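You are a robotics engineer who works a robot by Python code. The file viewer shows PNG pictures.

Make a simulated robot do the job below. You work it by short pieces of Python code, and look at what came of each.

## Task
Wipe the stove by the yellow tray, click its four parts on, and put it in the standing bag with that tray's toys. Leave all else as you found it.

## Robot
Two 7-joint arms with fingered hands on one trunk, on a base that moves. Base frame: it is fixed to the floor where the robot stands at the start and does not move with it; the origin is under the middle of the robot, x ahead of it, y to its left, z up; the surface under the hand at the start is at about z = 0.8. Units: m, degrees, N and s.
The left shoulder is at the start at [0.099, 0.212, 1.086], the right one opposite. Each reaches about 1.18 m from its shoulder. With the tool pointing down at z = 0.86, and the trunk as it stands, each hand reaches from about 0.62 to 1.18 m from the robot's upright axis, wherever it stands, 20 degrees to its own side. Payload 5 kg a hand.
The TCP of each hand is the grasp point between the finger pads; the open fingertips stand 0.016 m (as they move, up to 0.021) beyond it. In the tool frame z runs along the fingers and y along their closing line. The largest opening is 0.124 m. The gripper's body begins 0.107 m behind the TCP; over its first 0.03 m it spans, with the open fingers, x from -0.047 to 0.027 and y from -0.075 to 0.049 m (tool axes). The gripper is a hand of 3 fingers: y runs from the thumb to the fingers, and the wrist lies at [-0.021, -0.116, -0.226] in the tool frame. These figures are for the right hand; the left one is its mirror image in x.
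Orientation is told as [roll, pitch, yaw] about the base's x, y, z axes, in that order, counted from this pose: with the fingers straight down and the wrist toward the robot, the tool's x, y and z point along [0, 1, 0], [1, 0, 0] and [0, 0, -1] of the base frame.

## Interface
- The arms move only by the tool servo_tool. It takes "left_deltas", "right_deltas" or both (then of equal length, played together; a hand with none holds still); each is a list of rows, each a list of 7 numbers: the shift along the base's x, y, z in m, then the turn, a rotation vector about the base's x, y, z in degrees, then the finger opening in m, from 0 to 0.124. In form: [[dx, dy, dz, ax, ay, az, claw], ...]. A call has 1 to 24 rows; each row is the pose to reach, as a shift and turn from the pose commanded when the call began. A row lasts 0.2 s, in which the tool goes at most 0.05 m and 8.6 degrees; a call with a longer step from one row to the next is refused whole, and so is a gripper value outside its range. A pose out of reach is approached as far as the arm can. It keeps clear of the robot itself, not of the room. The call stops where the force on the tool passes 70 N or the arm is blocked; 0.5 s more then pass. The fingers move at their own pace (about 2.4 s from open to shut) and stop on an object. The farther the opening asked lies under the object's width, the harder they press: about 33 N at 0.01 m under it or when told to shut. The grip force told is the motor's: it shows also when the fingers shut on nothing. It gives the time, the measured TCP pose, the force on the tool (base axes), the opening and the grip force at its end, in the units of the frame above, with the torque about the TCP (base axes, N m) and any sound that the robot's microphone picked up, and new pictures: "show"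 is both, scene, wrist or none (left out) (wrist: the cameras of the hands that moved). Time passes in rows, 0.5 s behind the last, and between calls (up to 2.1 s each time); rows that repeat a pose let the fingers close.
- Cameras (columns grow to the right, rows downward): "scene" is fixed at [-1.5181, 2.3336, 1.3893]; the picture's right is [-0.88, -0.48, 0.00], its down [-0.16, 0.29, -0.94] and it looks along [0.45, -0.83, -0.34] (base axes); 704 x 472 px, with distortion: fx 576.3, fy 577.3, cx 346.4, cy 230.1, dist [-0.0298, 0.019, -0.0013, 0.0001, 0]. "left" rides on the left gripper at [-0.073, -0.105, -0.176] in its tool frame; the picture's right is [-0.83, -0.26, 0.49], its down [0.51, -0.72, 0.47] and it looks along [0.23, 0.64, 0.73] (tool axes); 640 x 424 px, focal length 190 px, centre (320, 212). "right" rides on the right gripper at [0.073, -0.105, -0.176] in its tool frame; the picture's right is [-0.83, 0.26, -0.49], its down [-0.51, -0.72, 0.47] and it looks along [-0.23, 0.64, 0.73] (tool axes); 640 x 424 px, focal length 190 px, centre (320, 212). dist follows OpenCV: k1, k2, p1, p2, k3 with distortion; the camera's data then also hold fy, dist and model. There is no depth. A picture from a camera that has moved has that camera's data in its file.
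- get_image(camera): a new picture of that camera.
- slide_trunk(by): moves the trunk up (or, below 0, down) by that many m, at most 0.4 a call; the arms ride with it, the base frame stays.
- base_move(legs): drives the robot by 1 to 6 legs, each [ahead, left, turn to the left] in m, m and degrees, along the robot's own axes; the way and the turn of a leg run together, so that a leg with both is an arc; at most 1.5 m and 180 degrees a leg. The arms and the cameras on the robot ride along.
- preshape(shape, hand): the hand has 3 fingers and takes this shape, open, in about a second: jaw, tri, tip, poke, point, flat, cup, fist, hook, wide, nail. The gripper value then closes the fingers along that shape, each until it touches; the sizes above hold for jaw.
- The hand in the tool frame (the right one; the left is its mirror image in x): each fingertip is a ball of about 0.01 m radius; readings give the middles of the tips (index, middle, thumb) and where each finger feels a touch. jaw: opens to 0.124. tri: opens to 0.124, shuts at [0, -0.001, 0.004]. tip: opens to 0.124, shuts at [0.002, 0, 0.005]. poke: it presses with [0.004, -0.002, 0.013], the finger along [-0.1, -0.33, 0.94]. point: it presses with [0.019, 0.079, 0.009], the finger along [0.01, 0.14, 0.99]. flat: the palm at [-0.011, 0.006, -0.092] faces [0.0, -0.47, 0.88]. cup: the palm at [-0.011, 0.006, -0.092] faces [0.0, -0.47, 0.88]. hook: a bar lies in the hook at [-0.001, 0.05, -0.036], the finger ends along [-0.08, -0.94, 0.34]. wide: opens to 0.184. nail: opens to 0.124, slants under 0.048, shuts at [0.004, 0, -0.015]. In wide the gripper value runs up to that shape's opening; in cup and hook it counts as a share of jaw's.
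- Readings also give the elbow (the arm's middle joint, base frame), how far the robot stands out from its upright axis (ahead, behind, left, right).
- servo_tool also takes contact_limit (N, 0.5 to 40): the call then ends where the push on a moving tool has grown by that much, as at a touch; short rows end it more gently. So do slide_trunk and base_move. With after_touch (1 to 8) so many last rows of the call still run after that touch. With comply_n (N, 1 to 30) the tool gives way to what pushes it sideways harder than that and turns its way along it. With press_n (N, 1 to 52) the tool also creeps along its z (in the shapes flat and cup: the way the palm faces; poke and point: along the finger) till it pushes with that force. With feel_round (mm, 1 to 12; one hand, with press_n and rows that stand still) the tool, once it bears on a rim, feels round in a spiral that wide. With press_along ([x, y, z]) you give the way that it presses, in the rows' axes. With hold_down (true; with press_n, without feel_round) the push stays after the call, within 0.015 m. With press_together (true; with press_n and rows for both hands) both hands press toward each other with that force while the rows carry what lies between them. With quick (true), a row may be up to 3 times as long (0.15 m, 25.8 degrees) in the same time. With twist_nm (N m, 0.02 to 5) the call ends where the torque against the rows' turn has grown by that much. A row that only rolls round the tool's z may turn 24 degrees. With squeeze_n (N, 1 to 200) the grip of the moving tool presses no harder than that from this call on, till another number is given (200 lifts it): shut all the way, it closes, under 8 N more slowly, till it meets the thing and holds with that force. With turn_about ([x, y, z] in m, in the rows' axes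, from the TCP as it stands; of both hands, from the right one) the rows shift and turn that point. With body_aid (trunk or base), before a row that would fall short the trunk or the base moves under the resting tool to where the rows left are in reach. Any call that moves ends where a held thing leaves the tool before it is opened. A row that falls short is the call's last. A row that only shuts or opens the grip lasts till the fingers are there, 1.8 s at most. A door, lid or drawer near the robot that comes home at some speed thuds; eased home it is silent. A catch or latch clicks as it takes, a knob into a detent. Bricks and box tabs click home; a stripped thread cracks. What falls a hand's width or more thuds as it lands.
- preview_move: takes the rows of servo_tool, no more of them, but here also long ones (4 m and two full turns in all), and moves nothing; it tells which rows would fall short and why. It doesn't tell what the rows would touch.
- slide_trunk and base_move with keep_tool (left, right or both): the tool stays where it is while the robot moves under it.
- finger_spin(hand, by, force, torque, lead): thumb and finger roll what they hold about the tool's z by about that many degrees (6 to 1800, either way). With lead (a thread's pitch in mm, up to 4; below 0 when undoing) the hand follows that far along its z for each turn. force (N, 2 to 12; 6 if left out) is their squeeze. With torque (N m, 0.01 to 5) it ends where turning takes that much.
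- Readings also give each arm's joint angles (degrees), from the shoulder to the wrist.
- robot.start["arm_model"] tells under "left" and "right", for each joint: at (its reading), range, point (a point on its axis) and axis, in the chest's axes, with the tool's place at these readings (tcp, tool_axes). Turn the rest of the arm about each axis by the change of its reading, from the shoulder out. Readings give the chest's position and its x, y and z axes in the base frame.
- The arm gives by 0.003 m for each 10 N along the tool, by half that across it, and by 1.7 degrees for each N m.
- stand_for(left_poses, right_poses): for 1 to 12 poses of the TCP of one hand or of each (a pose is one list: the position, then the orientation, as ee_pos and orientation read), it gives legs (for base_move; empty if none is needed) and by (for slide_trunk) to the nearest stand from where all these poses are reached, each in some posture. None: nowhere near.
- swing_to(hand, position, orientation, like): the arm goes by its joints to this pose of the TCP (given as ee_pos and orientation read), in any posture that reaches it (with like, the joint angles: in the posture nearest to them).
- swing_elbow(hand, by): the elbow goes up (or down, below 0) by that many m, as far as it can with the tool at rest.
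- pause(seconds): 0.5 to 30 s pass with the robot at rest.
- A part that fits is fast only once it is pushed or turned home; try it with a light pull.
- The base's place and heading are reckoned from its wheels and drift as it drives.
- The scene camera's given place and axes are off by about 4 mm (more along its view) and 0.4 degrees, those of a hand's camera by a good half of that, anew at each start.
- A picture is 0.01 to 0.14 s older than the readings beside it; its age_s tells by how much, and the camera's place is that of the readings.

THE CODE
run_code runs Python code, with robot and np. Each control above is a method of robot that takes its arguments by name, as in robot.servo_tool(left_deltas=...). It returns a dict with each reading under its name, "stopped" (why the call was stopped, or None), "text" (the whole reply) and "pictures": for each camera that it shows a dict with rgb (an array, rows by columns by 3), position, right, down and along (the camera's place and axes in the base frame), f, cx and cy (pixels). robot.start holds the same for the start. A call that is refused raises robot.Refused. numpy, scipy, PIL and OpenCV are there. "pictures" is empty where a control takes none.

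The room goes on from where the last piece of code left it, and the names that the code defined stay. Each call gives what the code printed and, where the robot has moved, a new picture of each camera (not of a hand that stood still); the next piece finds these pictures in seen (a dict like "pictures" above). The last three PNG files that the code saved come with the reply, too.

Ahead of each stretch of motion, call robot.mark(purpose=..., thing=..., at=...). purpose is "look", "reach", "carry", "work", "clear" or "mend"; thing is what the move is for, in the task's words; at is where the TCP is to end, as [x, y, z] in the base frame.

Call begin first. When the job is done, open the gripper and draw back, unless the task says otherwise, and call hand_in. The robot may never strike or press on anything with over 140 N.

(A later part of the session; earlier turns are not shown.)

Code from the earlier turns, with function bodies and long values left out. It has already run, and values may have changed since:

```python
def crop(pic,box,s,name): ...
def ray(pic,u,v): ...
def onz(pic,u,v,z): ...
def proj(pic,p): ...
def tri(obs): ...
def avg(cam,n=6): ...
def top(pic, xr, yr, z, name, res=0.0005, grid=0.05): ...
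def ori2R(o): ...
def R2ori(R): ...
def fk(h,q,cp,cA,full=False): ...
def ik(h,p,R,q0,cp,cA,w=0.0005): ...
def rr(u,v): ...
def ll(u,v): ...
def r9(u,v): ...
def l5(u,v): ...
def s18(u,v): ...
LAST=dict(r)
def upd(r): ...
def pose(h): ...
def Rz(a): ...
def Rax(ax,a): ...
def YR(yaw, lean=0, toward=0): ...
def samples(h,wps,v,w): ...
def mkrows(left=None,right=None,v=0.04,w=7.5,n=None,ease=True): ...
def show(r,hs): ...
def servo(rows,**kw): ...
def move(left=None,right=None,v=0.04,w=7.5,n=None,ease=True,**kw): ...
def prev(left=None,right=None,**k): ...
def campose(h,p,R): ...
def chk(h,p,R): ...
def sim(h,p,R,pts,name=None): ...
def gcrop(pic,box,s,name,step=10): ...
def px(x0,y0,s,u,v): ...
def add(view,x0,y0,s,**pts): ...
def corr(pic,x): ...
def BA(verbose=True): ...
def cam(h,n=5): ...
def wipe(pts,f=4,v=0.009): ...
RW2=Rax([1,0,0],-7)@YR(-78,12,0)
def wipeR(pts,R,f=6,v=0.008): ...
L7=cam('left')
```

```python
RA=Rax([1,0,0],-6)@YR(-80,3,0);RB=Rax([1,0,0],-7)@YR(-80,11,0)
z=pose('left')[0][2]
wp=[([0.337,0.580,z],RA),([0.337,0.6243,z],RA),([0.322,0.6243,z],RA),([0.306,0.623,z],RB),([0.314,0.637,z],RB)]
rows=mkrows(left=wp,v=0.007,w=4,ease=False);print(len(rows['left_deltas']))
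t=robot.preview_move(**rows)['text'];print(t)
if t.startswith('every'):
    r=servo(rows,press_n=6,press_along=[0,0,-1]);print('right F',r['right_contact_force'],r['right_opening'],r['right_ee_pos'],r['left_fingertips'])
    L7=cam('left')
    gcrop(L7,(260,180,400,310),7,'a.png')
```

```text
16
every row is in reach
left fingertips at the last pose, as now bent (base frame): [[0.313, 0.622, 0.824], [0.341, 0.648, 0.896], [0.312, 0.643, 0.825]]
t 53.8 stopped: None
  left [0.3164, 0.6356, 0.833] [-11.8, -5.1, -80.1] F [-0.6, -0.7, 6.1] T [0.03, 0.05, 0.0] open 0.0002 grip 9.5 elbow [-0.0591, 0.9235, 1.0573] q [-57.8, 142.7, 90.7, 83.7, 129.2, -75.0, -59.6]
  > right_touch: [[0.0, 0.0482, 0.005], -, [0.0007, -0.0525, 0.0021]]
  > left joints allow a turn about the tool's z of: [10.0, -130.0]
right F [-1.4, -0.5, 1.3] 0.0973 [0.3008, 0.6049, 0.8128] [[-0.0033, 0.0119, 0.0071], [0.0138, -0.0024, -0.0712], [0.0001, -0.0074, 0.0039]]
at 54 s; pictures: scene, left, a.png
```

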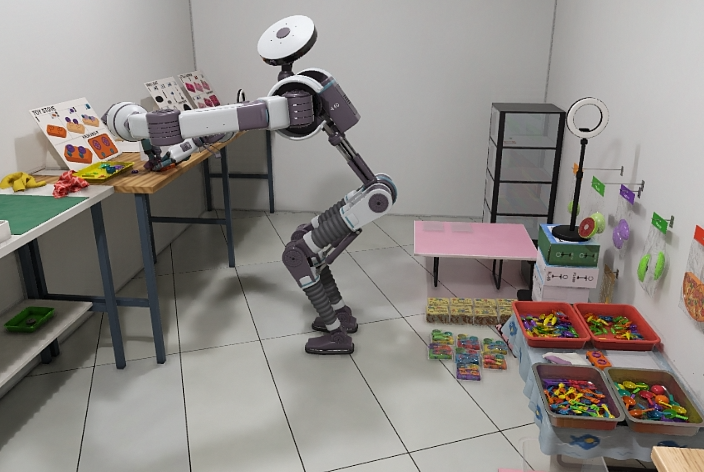

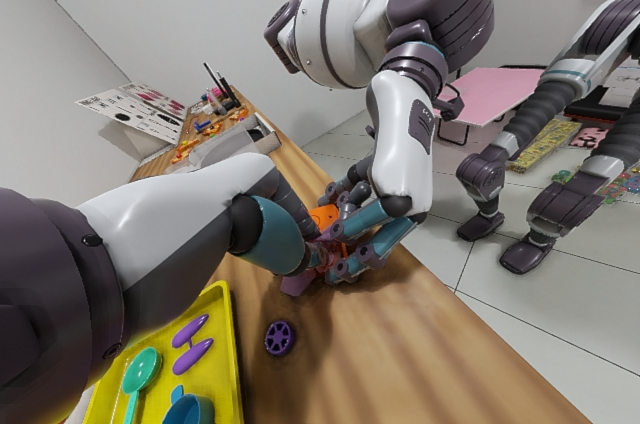

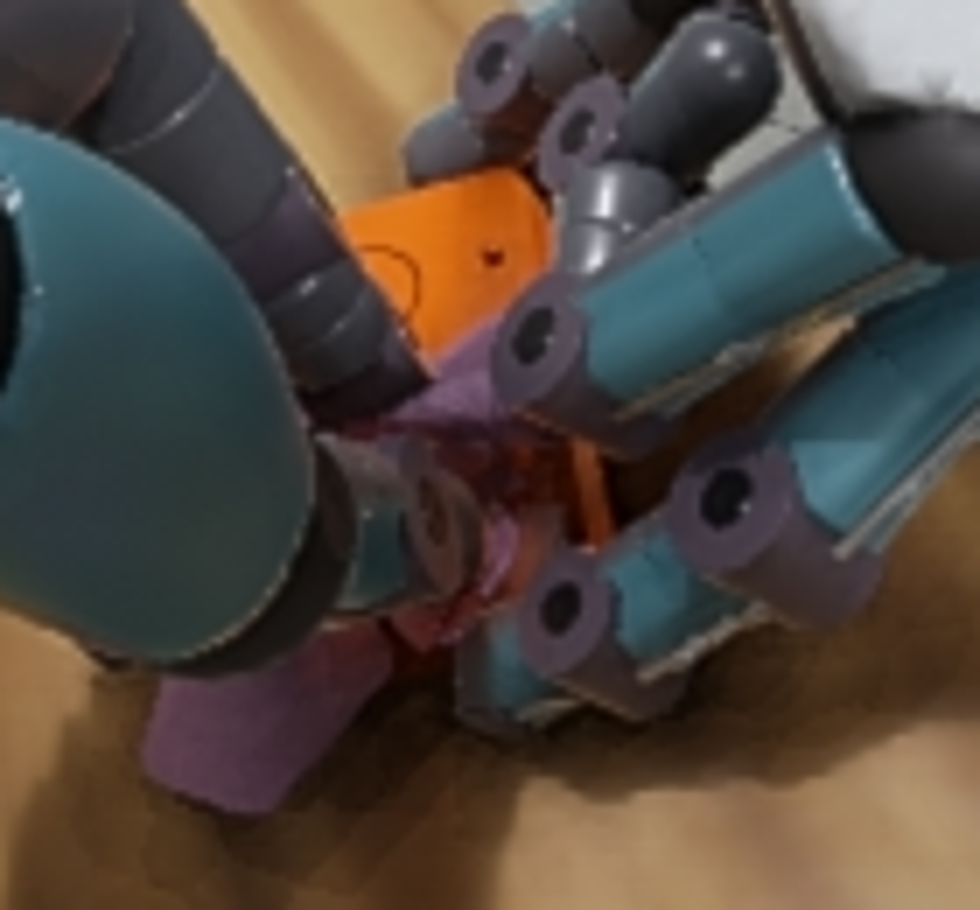

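```python
z=pose('left')[0][2]
RC=Rax([1,0,0],-5)@YR(-80,10,0)
wp=[([0.309,0.634,z],RB),([0.308,0.612,z],RB),([0.302,0.602,z],RB),([0.308,0.592,z],RC),([0.310,0.578,z],RC)]
rows=mkrows(left=wp,v=0.008,w=4,ease=False);print(len(rows['left_deltas']))
t=robot.preview_move(**rows)['text'];print(t)
if t.startswith('every'):
    r=servo(rows,press_n=6,press_along=[0,0,-1]);print('right F',r['right_contact_force'],r['right_opening'],r['right_ee_pos'],r['left_fingertips'])
    L7=cam('left',8)
    gcrop(L7,(270,240,380,345),9,'a.png')
```

```text
9
every row is in reach
left fingertips at the last pose, as now bent (base frame): [[0.307, 0.566, 0.825], [0.334, 0.589, 0.897], [0.307, 0.586, 0.826]]
t 56.1 stopped: None
  left [0.3083, 0.5792, 0.8329] [-11.2, -3.0, -80.0] F [0.9, 1.2, 6.8] T [0.09, 0.01, 0.02] open 0.0002 grip 9.2 elbow [-0.0461, 0.9144, 1.0667] q [-56.1, 144.8, 88.5, 89.2, 126.7, -69.9, -53.3]
  > right_touch: [[-0.0002, 0.0465, 0.004], -, [0.0003, -0.0524, 0.0018]]
  > left joints allow a turn about the tool's z of: [0.0, -110.0]
right F [-1.4, -0.3, 0.9] 0.0971 [0.3014, 0.6046, 0.8128] [[-0.0026, 0.0108, 0.007], [0.0138, -0.0024, -0.0712], [-0.0001, -0.007, 0.0043]]
at 56 s; pictures: scene, left, a.png
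```

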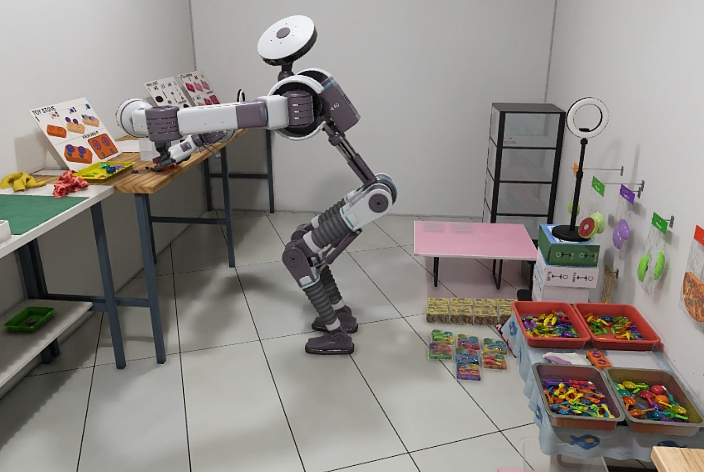

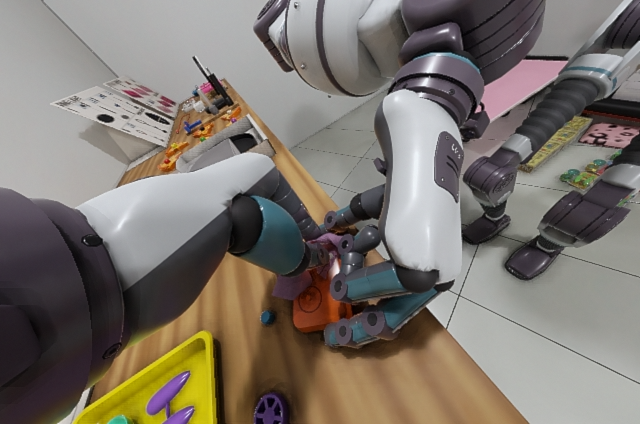

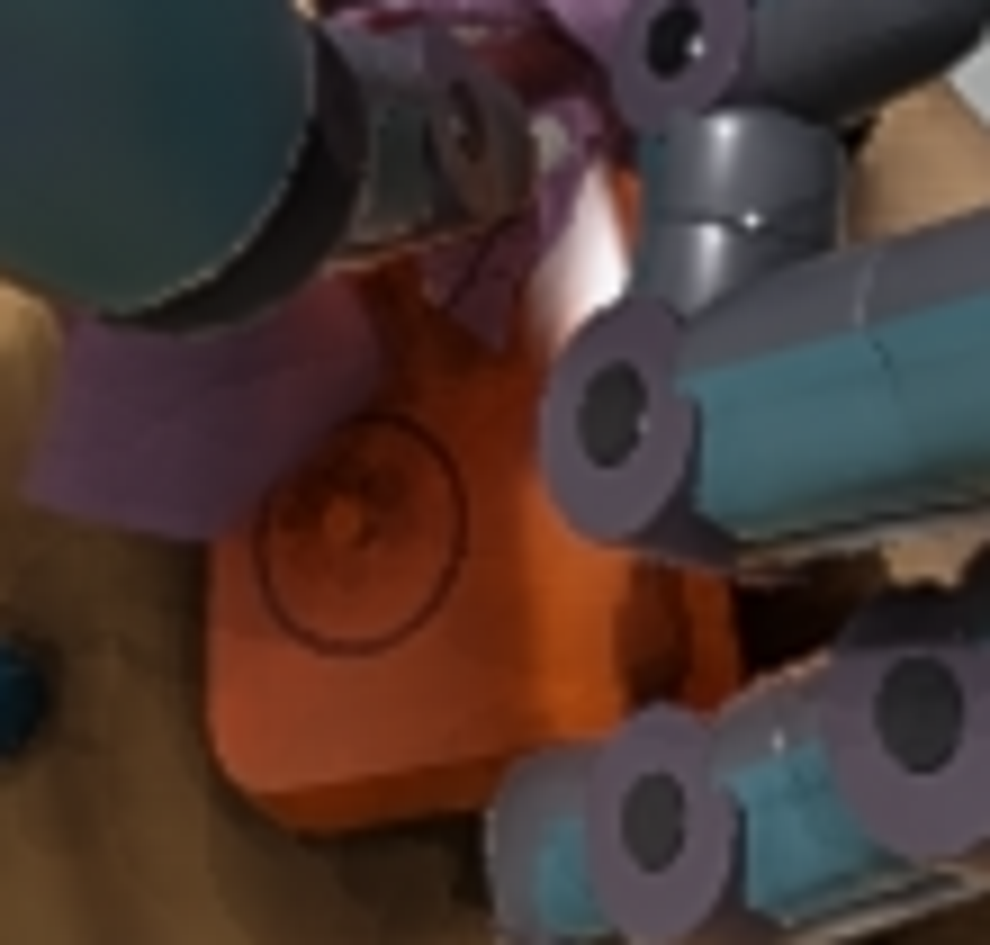

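```python
robot.mark(purpose='carry',thing='cloth',at=[0.345,0.69,0.905])
r=move(left=[([0.316,0.582,0.855],RC),([0.335,0.60,0.895],YR(-78,6,0)),([0.345,0.69,0.908],YR(-65))],v=0.022,w=5)
L8=cam('left',8)
gcrop(L8,(290,170,400,290),9,'a.png')
top(L8,(0.26,0.40),(0.50,0.70),0.815,'b.png',res=0.0002,grid=0.01)
```

```text
t 58.6 stopped: None
  left [0.3468, 0.6904, 0.905] [0.3, -0.1, -65.3] F [0.1, -0.4, -0.2] T [0.01, 0.0, 0.0] open 0.0002 grip 9.0 elbow [-0.1039, 0.9483, 1.1346] q [-45.8, 137.0, 83.8, 89.8, 122.5, -62.4, -48.5]
  > right_touch: [[-0.001, 0.0477, 0.0051], -, [-0.0006, -0.0522, 0.0027]]
  > left joints allow a turn about the tool's z of: [40.0, -130.0]
at 59 s; pictures: scene, left, a.png, b.png
```

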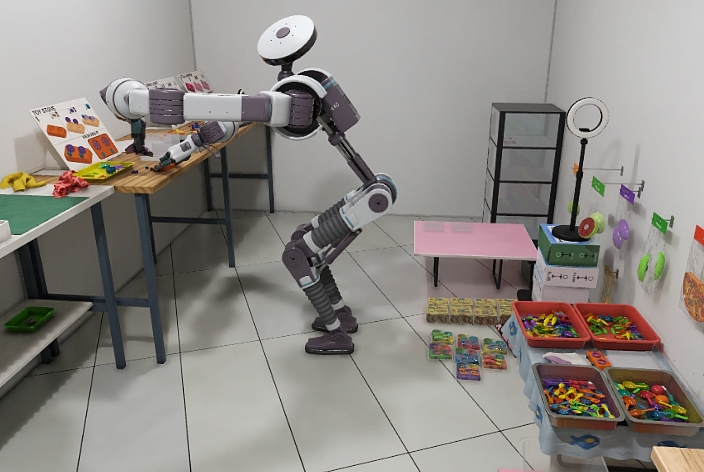

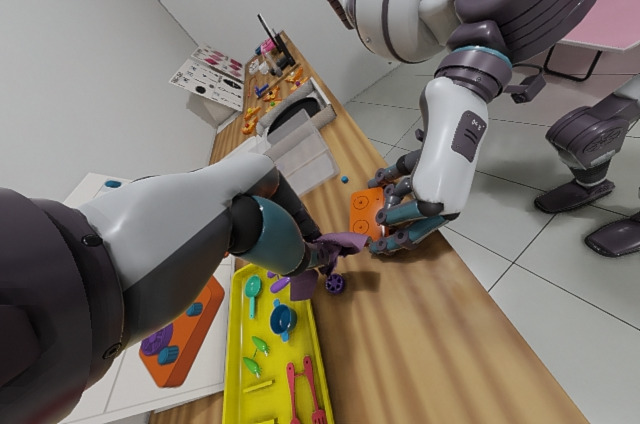

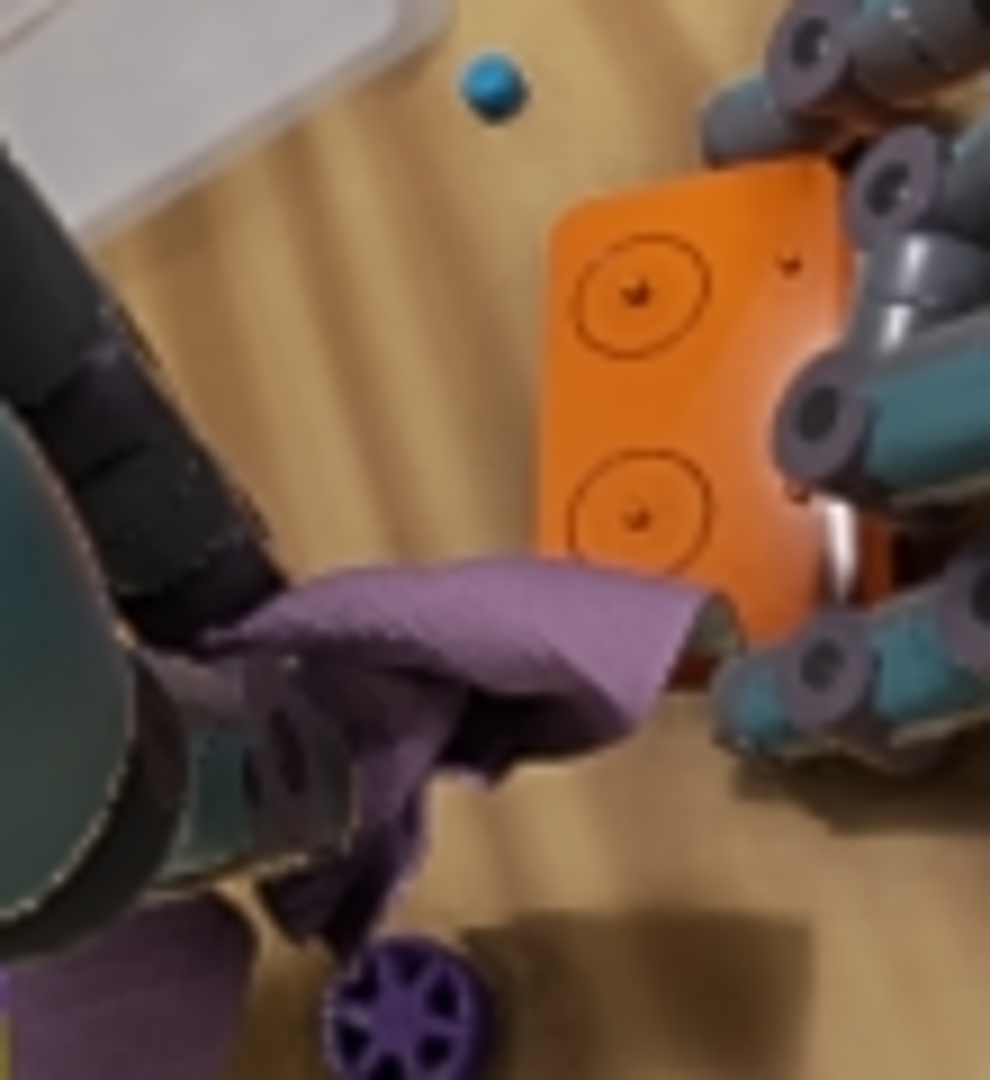

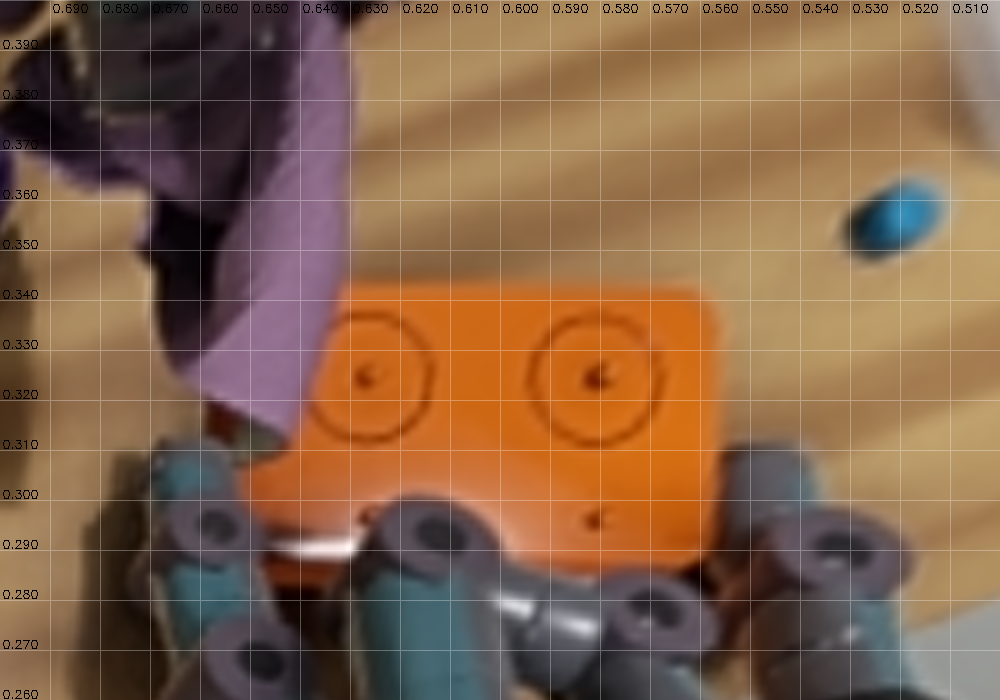

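```python
R8=cam('right',10)
gcrop(R8,(285,200,355,310),10,'a.png')
gcrop(avg('scene',10),(140,140,190,180),20,'b.png')
```

```text
at 59 s; pictures: a.png, b.png
```

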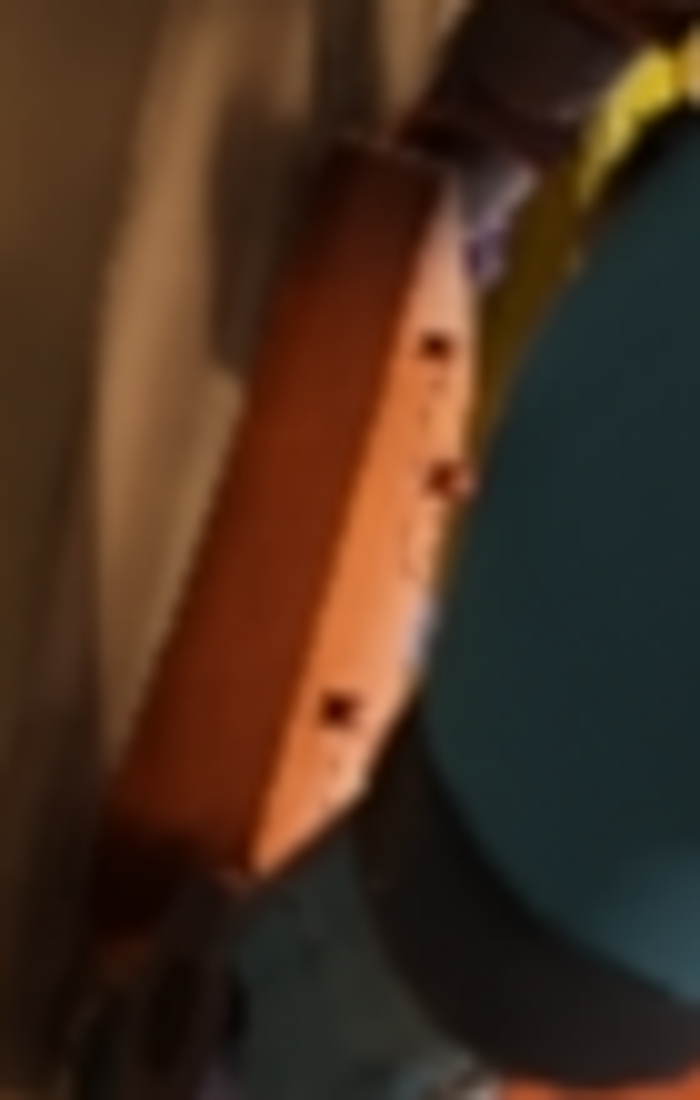

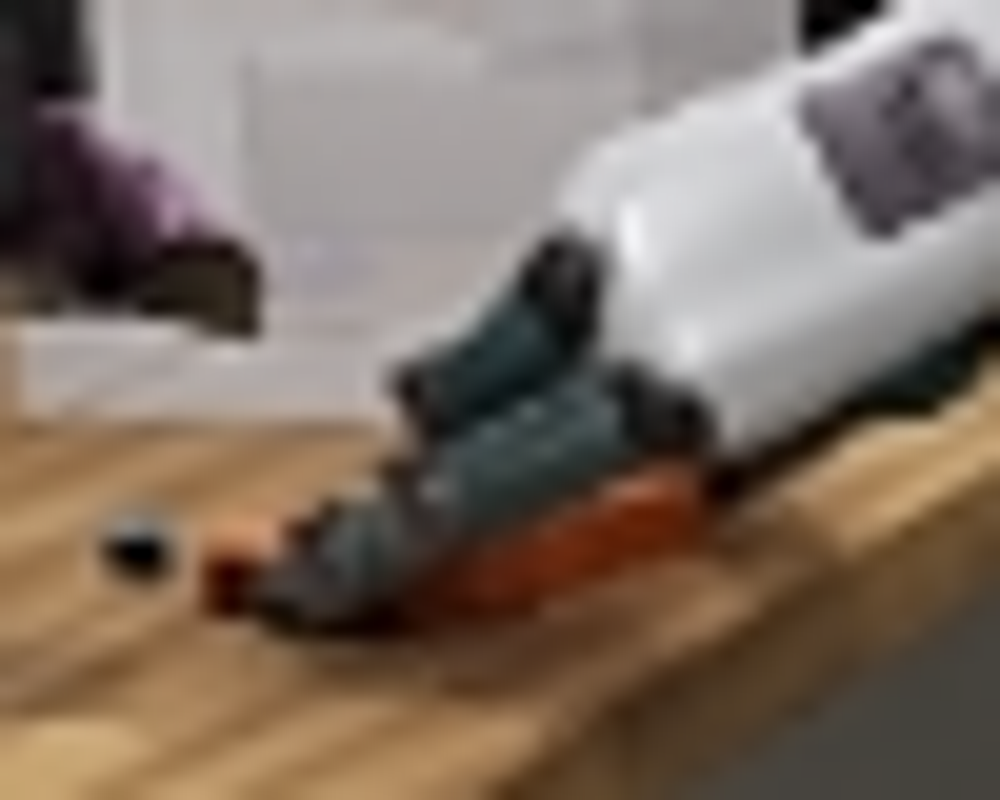

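```python
robot.mark(purpose='carry',thing='cloth',at=[0.274,0.77,0.82])
r=move(left=[([0.30,0.76,0.90],YR(-35)),([0.272,0.775,0.872],YR(-10)),([0.272,0.772,0.845],YR(-8)),([0.273,0.770,0.823],YR(-8))],v=0.022,w=6.5)
gcrop(cam('left'),(260,180,420,340),6,'a.png')
robot.mark(purpose='clear',thing='cloth',at=[0.273,0.77,0.817])
r=servo({'left_deltas':[[0,0,0,0,0,0,0.0]]*2+[[0,0,0,0,0,0,0.06]]*7},press_n=1.5,squeeze_n=9)
gcrop(cam('left'),(260,180,420,340),6,'b.png')
```

```text
t 61.9 stopped: None
  left [0.2713, 0.7689, 0.8251] [-0.1, -0.2, -8.1] F [-0.6, -0.4, 1.0] T [-0.01, 0.02, -0.02] open 0.0002 grip 8.7 elbow [-0.2299, 0.9955, 1.1448] q [-37.3, 121.1, 66.1, 114.2, 74.3, -44.2, 32.2]
  > right_touch: [[-0.0002, 0.0472, 0.0049], -, [-0.0013, -0.0533, 0.0023]]
  > left joints allow a turn about the tool's z of: [160.0, -140.0]
t 64.8 stopped: None
  left [0.2709, 0.7697, 0.8199] [-0.1, -0.2, -8.0] F [0.7, 0.0, -0.5] T [-0.01, 0.03, 0.01] open 0.0595 grip 0.0 elbow [-0.2312, 0.9952, 1.1407] q [-37.5, 121.2, 65.8, 114.1, 74.0, -43.8, 32.4]
  > left_mean force: [0.06, 0.1, -0.05]
  > right_mean force: [0.17, 0.12, 0.98]
  > right_touch: [[0.0003, 0.0474, 0.005], -, [-0.0008, -0.0524, 0.0026]]
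  > left joints allow a turn about the tool's z of: [160.0, -140.0]
at 65 s; pictures: scene, left, a.png, b.png
```

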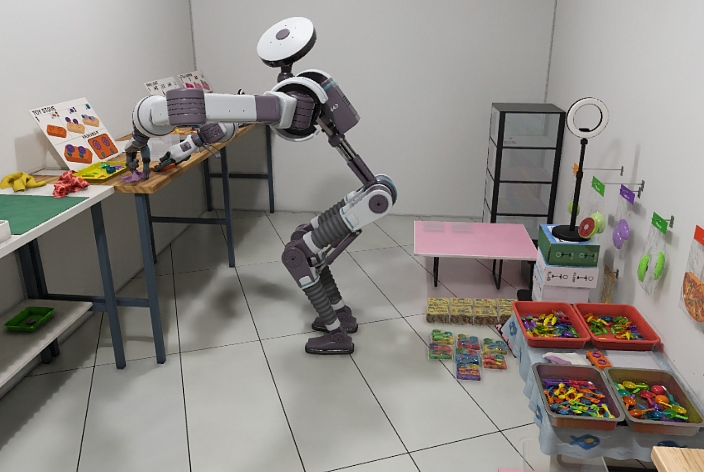

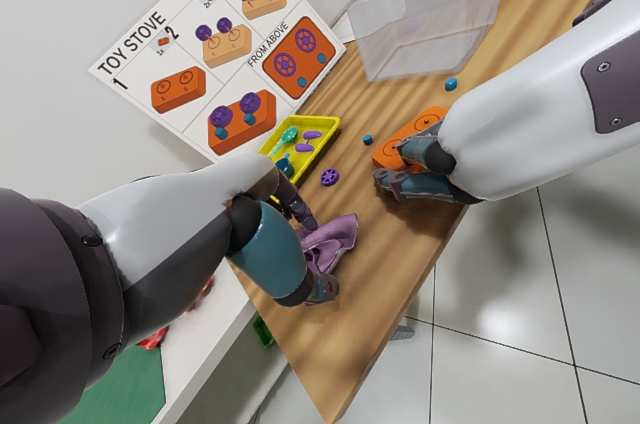

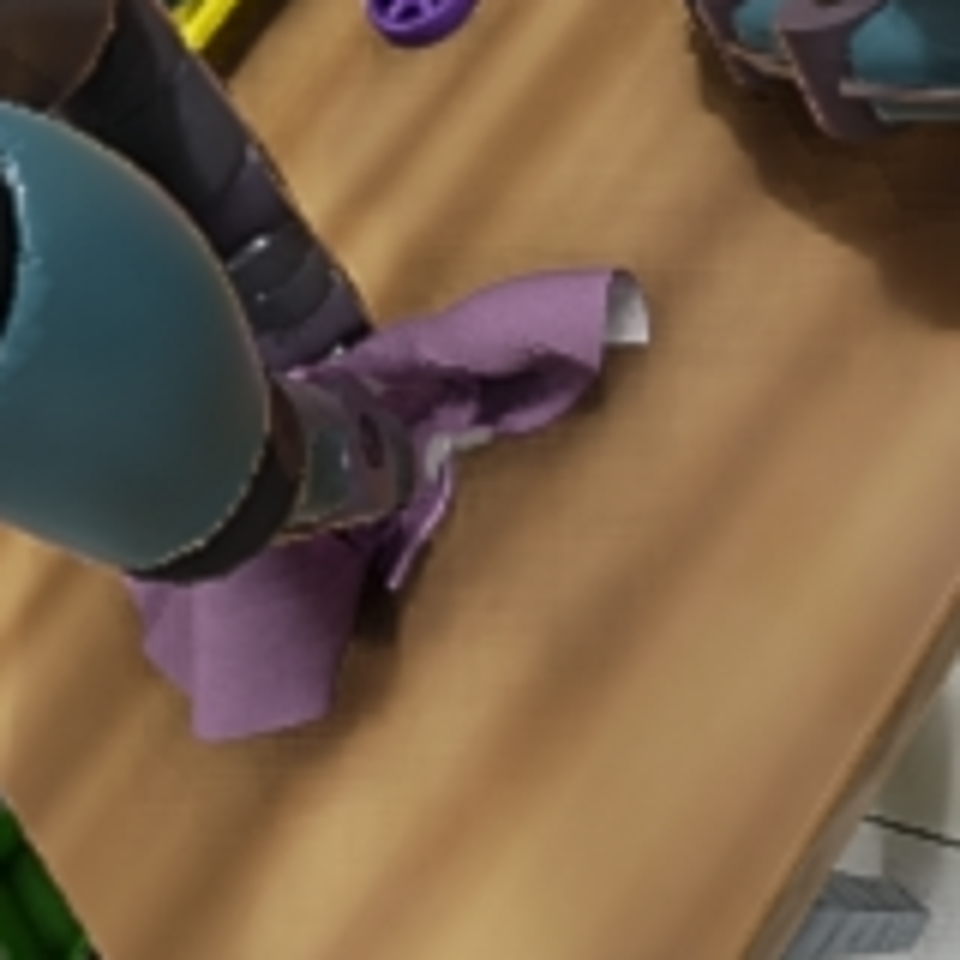

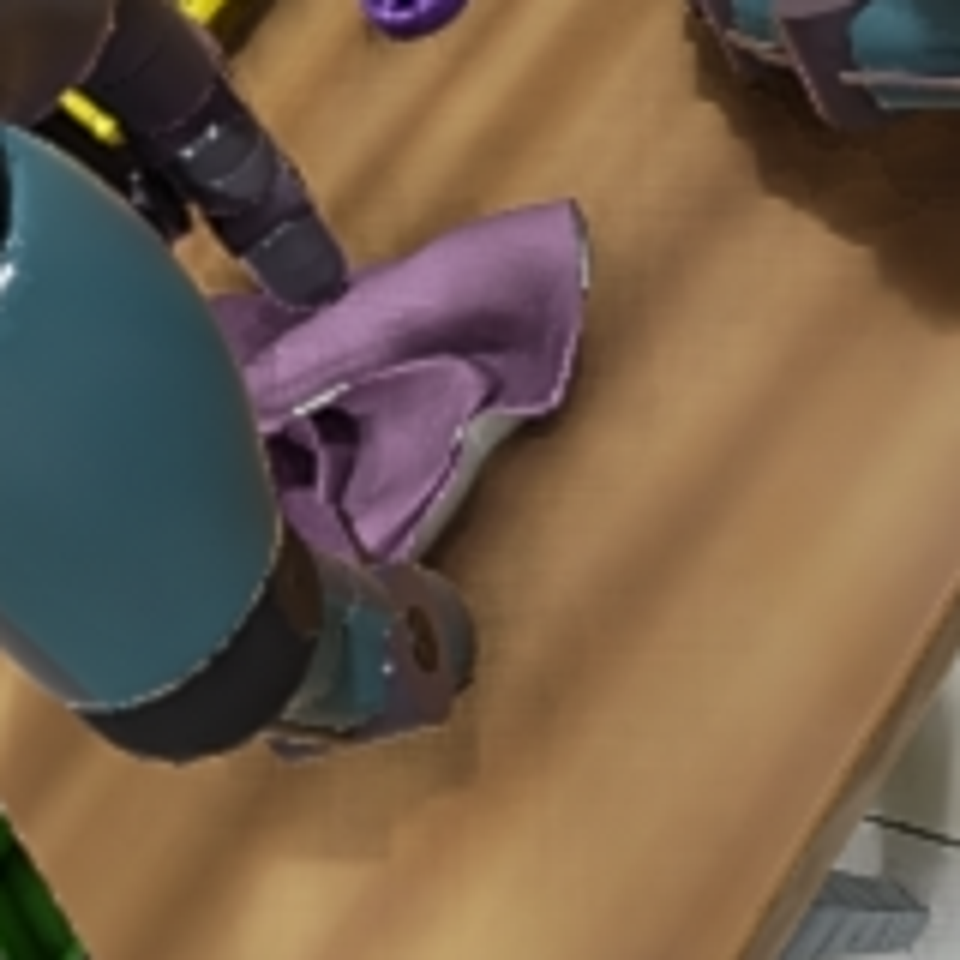

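```python
TH=22.6;ED=np.array([np.cos(np.radians(TH)),np.sin(np.radians(TH)),0]);EL=np.array([-ED[1],ED[0],0])
def dl(p): return np.array([np.dot(p,ED),np.dot(p,EL),p[2]])
def fromdl(d,l,z): return d*ED+l*EL+np.array([0,0,z])
RBB=YR(TH,8,TH-90)
robot.mark(purpose='reach',thing='burners',at=[0.370,0.707,0.85])
pr,Rr=pose('right')
kw=dict(left=[([0.271,0.77,0.865],YR(-10),0.06),([0.31,0.745,0.885],YR(-28),0.05),([0.368,0.709,0.87],YR(-45),0.046),([0.370,0.707,0.85],YR(-45),0.046)],
 right=[(pr+[0,0,0.001],Rr,0.118),([0.275,0.60,0.85],YR(88,50,180),0.118),([0.28,0.55,0.95],YR(68,30,190),0.09),([0.40,0.45,0.985],YR(40,12,230),0.06),([0.54,0.385,0.95],RBB,0.046)],v=0.04,w=7.5)
print(len(mkrows(**kw)['left_deltas']))
prev(**kw)
```

```text
18
every row is in reach
left fingertips at the last pose, as now bent (base frame): [[0.398, 0.679, 0.845], [0.377, 0.719, 0.907], [0.341, 0.736, 0.847]]
right fingertips at the last pose, as now bent (base frame): [[0.59, 0.405, 0.945], [0.548, 0.362, 1.019], [0.485, 0.361, 0.946]]
at 65 s; pictures: scene
```

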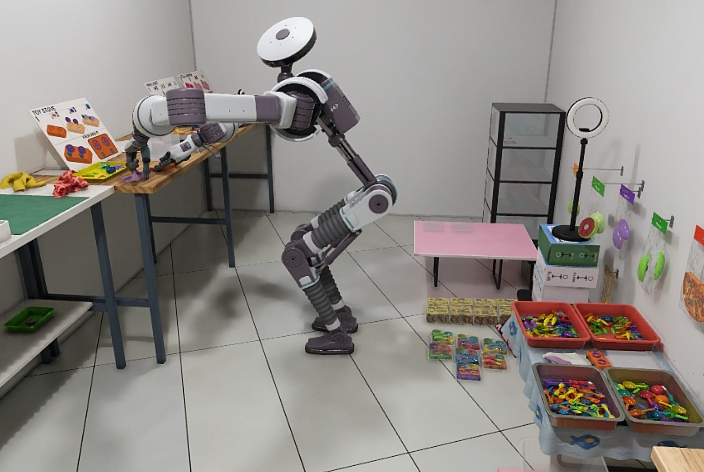

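```python
r=move(**kw)
L9=cam('left',6);R9=cam('right',6)
top(L9,(0.26,0.42),(0.52,0.76),0.815,'a.png',res=0.0002,grid=0.01)
top(R9,(0.50,0.64),(0.32,0.50),0.81,'b.png',res=0.0002,grid=0.01)
```

```text
t 68.9 stopped: None
  left [0.3707, 0.7074, 0.8493] [-0.1, 0.4, -44.7] F [0.0, 0.1, -0.1] T [0.02, -0.01, 0.02] open 0.0472 grip 0.2 elbow [-0.1083, 0.9543, 1.1282] q [-44.5, 136.0, 76.5, 92.4, 112.1, -48.8, -27.0]
  right [0.5412, 0.3819, 0.9498] [8.1, 0.3, 22.7] F [0.9, 1.1, -0.1] T [0.04, 0.01, 0.01] open 0.0453 grip 0.1 elbow [0.2611, -0.0751, 1.0129] q [110.2, 52.3, -56.4, 100.5, 63.6, -79.9, 44.7]
  > left joints allow a turn about the tool's z of: [50.0, -100.0]
  > right joints allow a turn about the tool's z of: [150.0, -190.0]
at 69 s; pictures: scene, right, left, a.png, b.png
```

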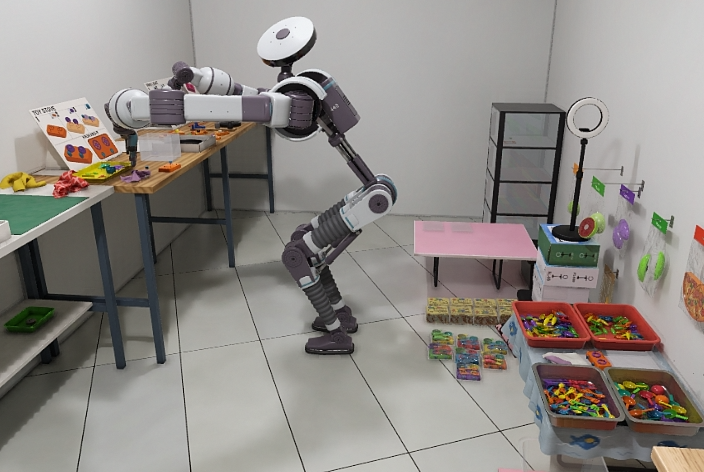

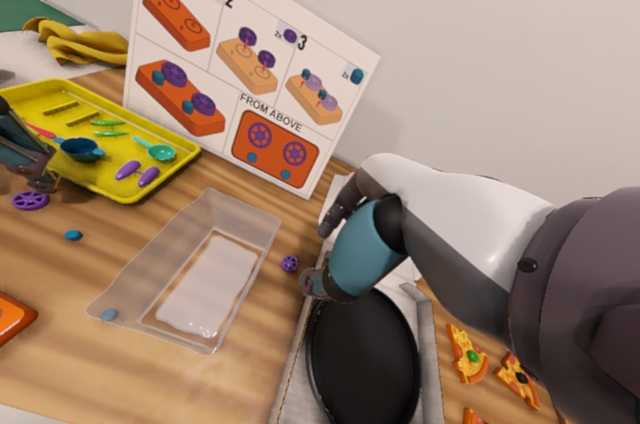

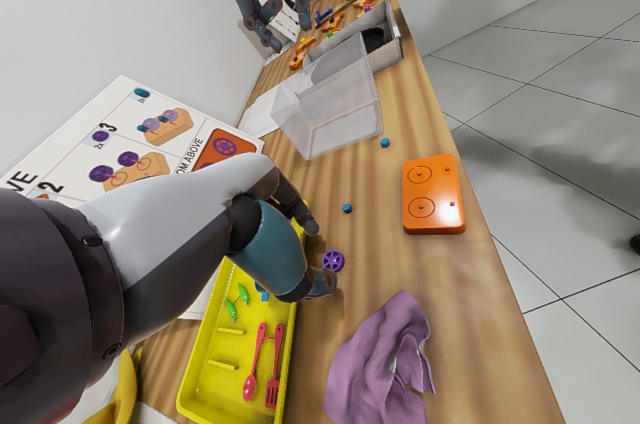

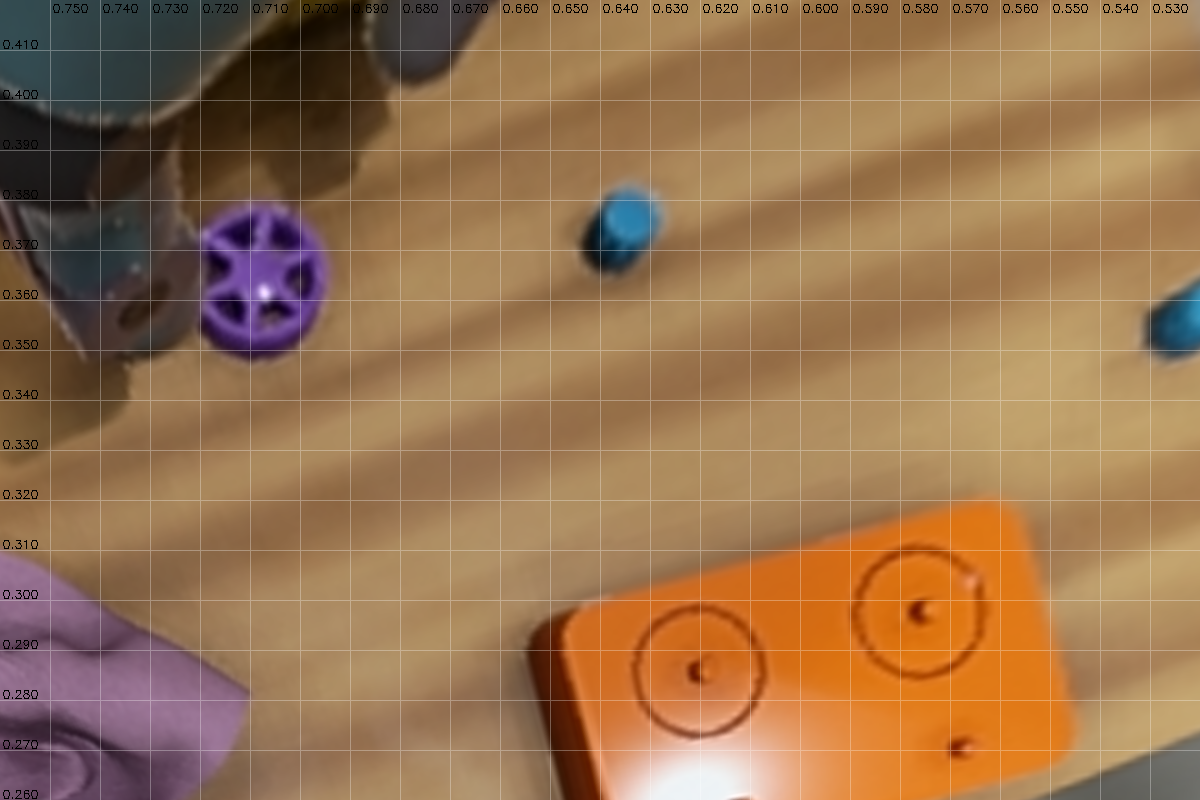

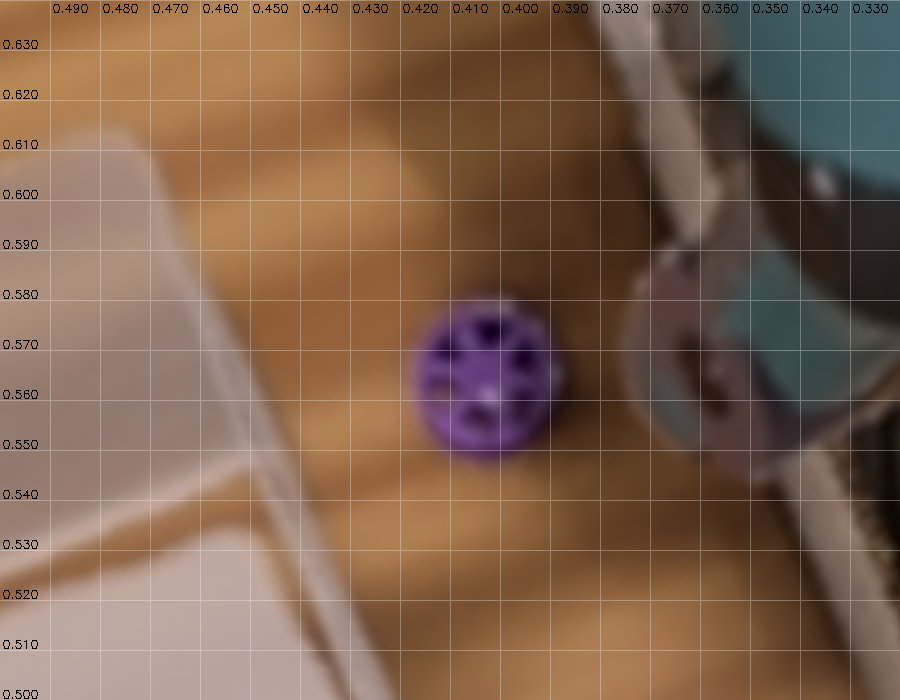

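```python
top(L9,(0.22,0.34),(0.52,0.68),0.815,'a.png',res=0.000125,grid=0.01)
top(L9,(0.345,0.395),(0.61,0.735),0.809,'b.png',res=0.0001,grid=0.005)
gcrop(R9,(0,120,320,350),4,'c.png')
print(LAST['left_fingertips'],LAST['right_fingertips'])
```

```text
[[-0.0004, 0.0325, 0.0045], [0.0134, -0.0033, -0.0573], [0.0008, -0.0336, 0.0031]] [[0.001, 0.0299, 0.0051], [-0.0136, -0.005, -0.0572], [-0.0001, -0.0333, 0.0027]]
at 69 s; pictures: a.png, b.png, c.png
```

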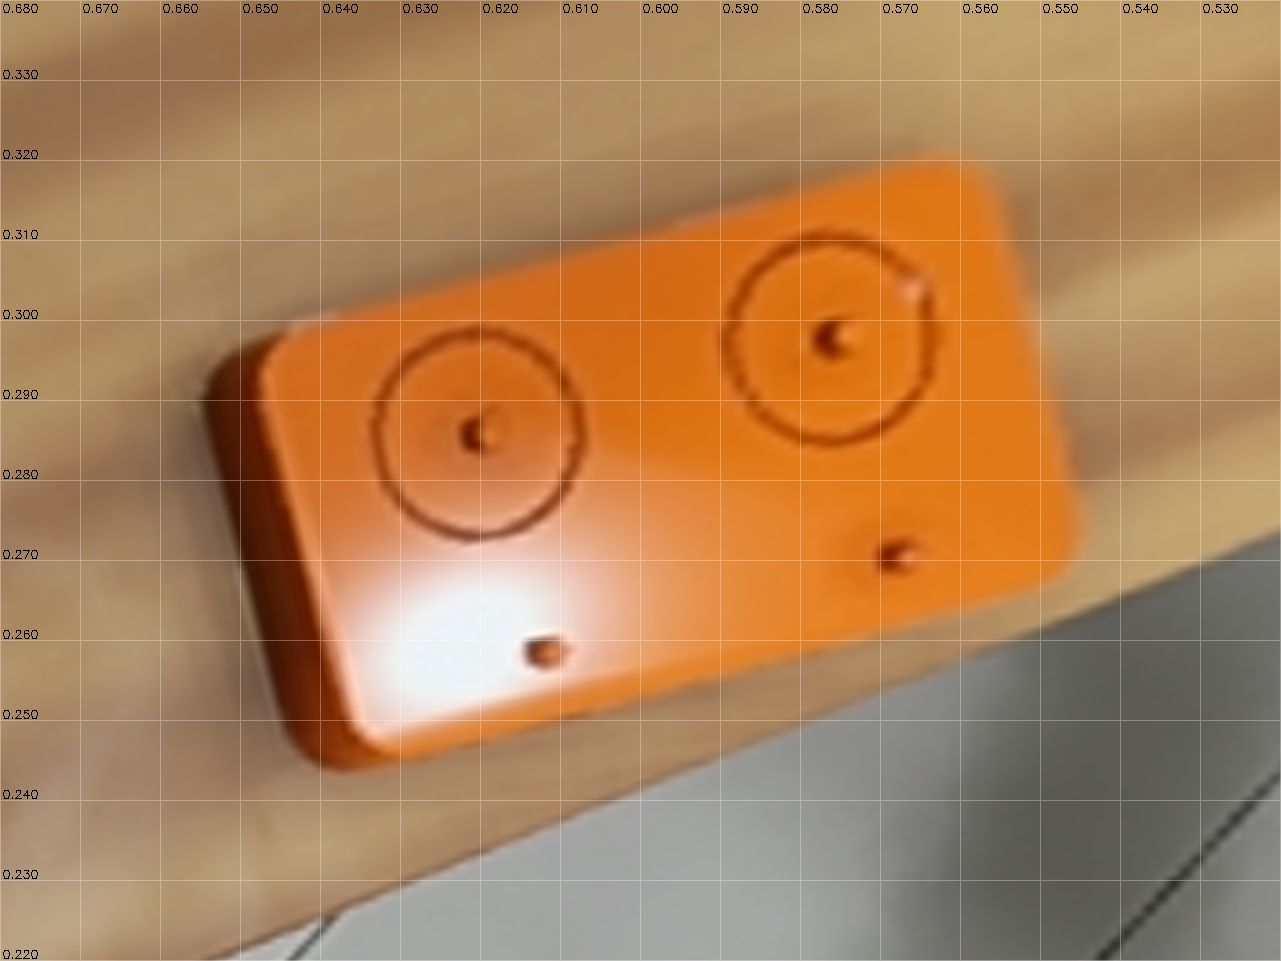

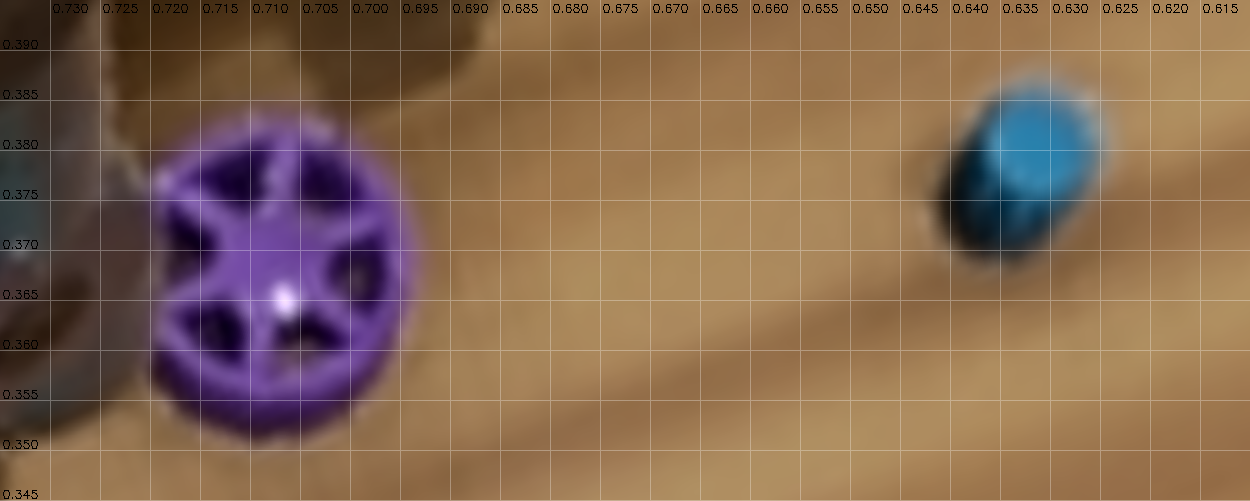

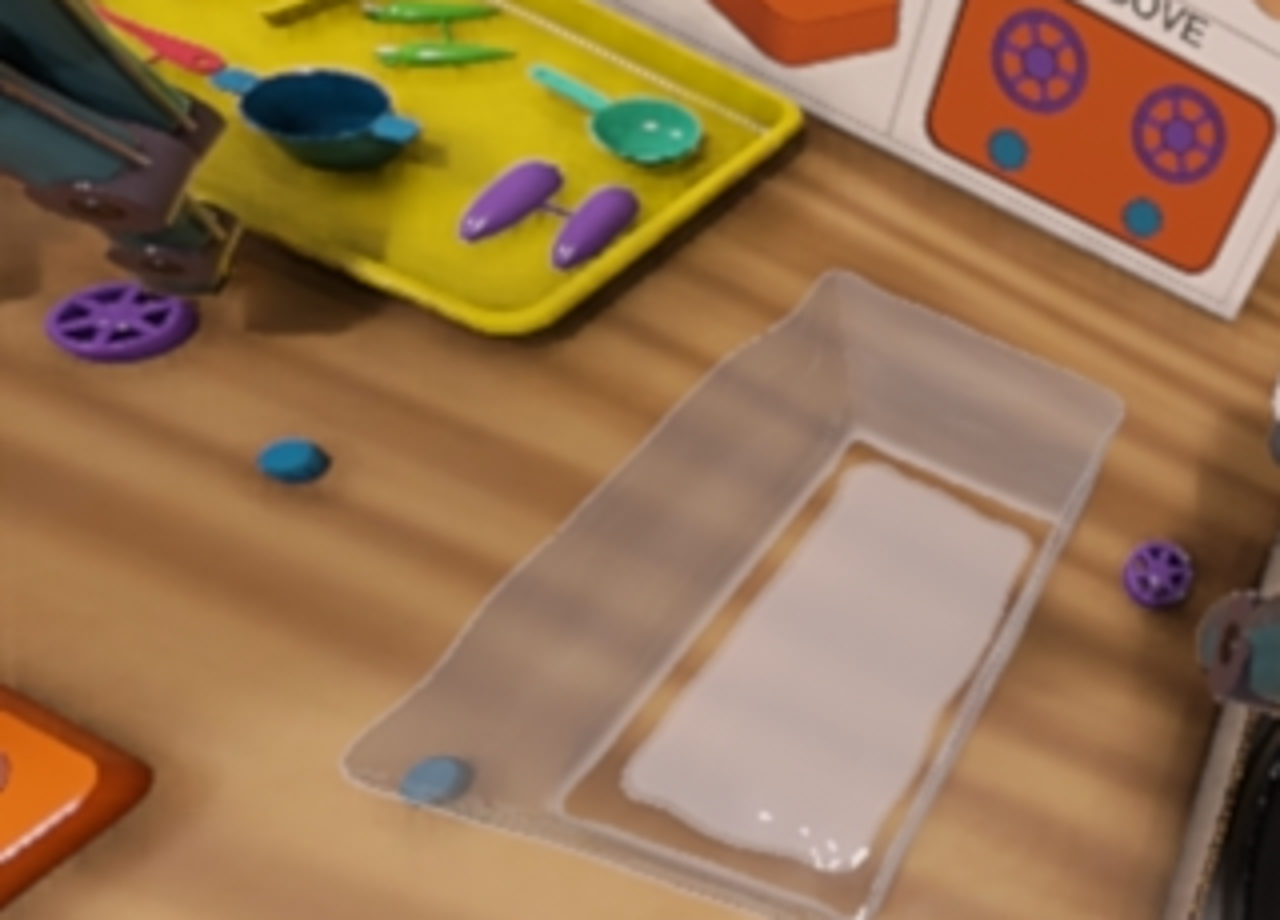

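```python
BA_=np.array([0.3699,0.7074]);BB_=np.array([0.5654,0.4031])
def tipmid(h):
    f=np.array(LAST[h+'_fingertips']);return (f[0]+f[2])/2
def tcp_for(xy,R,z,mid):
    o=R@np.array(mid);return np.array([xy[0]-o[0],xy[1]-o[1],z])
RLA=YR(-45)
pL=tcp_for(BA_,RLA,0.8165,[0,-0.0006,0.004]);pR=tcp_for(BB_,RBB,0.8165,[0.0005,-0.0015,0.006])
robot.mark(purpose='reach',thing='burners',at=pL.tolist())
r=move(left=[(pL,RLA,0.044)],right=[(pR+[-0.003,-0.008,0.08],RBB,0.046),(pR+[0,-0.001,0.03],RBB,0.046)],v=0.018)
L10=cam('left');R10=cam('right')
top(R10,(0.53,0.60),(0.36,0.45),0.8085,'b.png',res=0.0001,grid=0.005)
gcrop(L10,(280,200,380,320),8,'a.png')
```

```text
t 71.0 stopped: None
  left [0.3707, 0.7077, 0.8175] [-0.2, -0.1, -45.1] F [0.5, 0.0, 0.2] T [0.01, -0.01, 0.01] open 0.0444 grip 0.1 elbow [-0.1073, 0.9573, 1.1134] q [-46.7, 136.1, 75.7, 92.3, 111.8, -46.3, -28.6]
  right [0.5687, 0.4043, 0.8456] [7.8, 0.2, 22.6] F [0.0, -0.6, 0.7] T [-0.02, -0.02, 0.0] open 0.0476 grip 0.1 elbow [0.2609, -0.0573, 0.9687] q [103.8, 49.7, -59.4, 96.2, 57.5, -71.5, 44.5]
  > left joints allow a turn about the tool's z of: [50.0, -110.0]
  > right joints allow a turn about the tool's z of: [150.0, -190.0]
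at 71 s; pictures: scene, right, left, b.png, a.png
```

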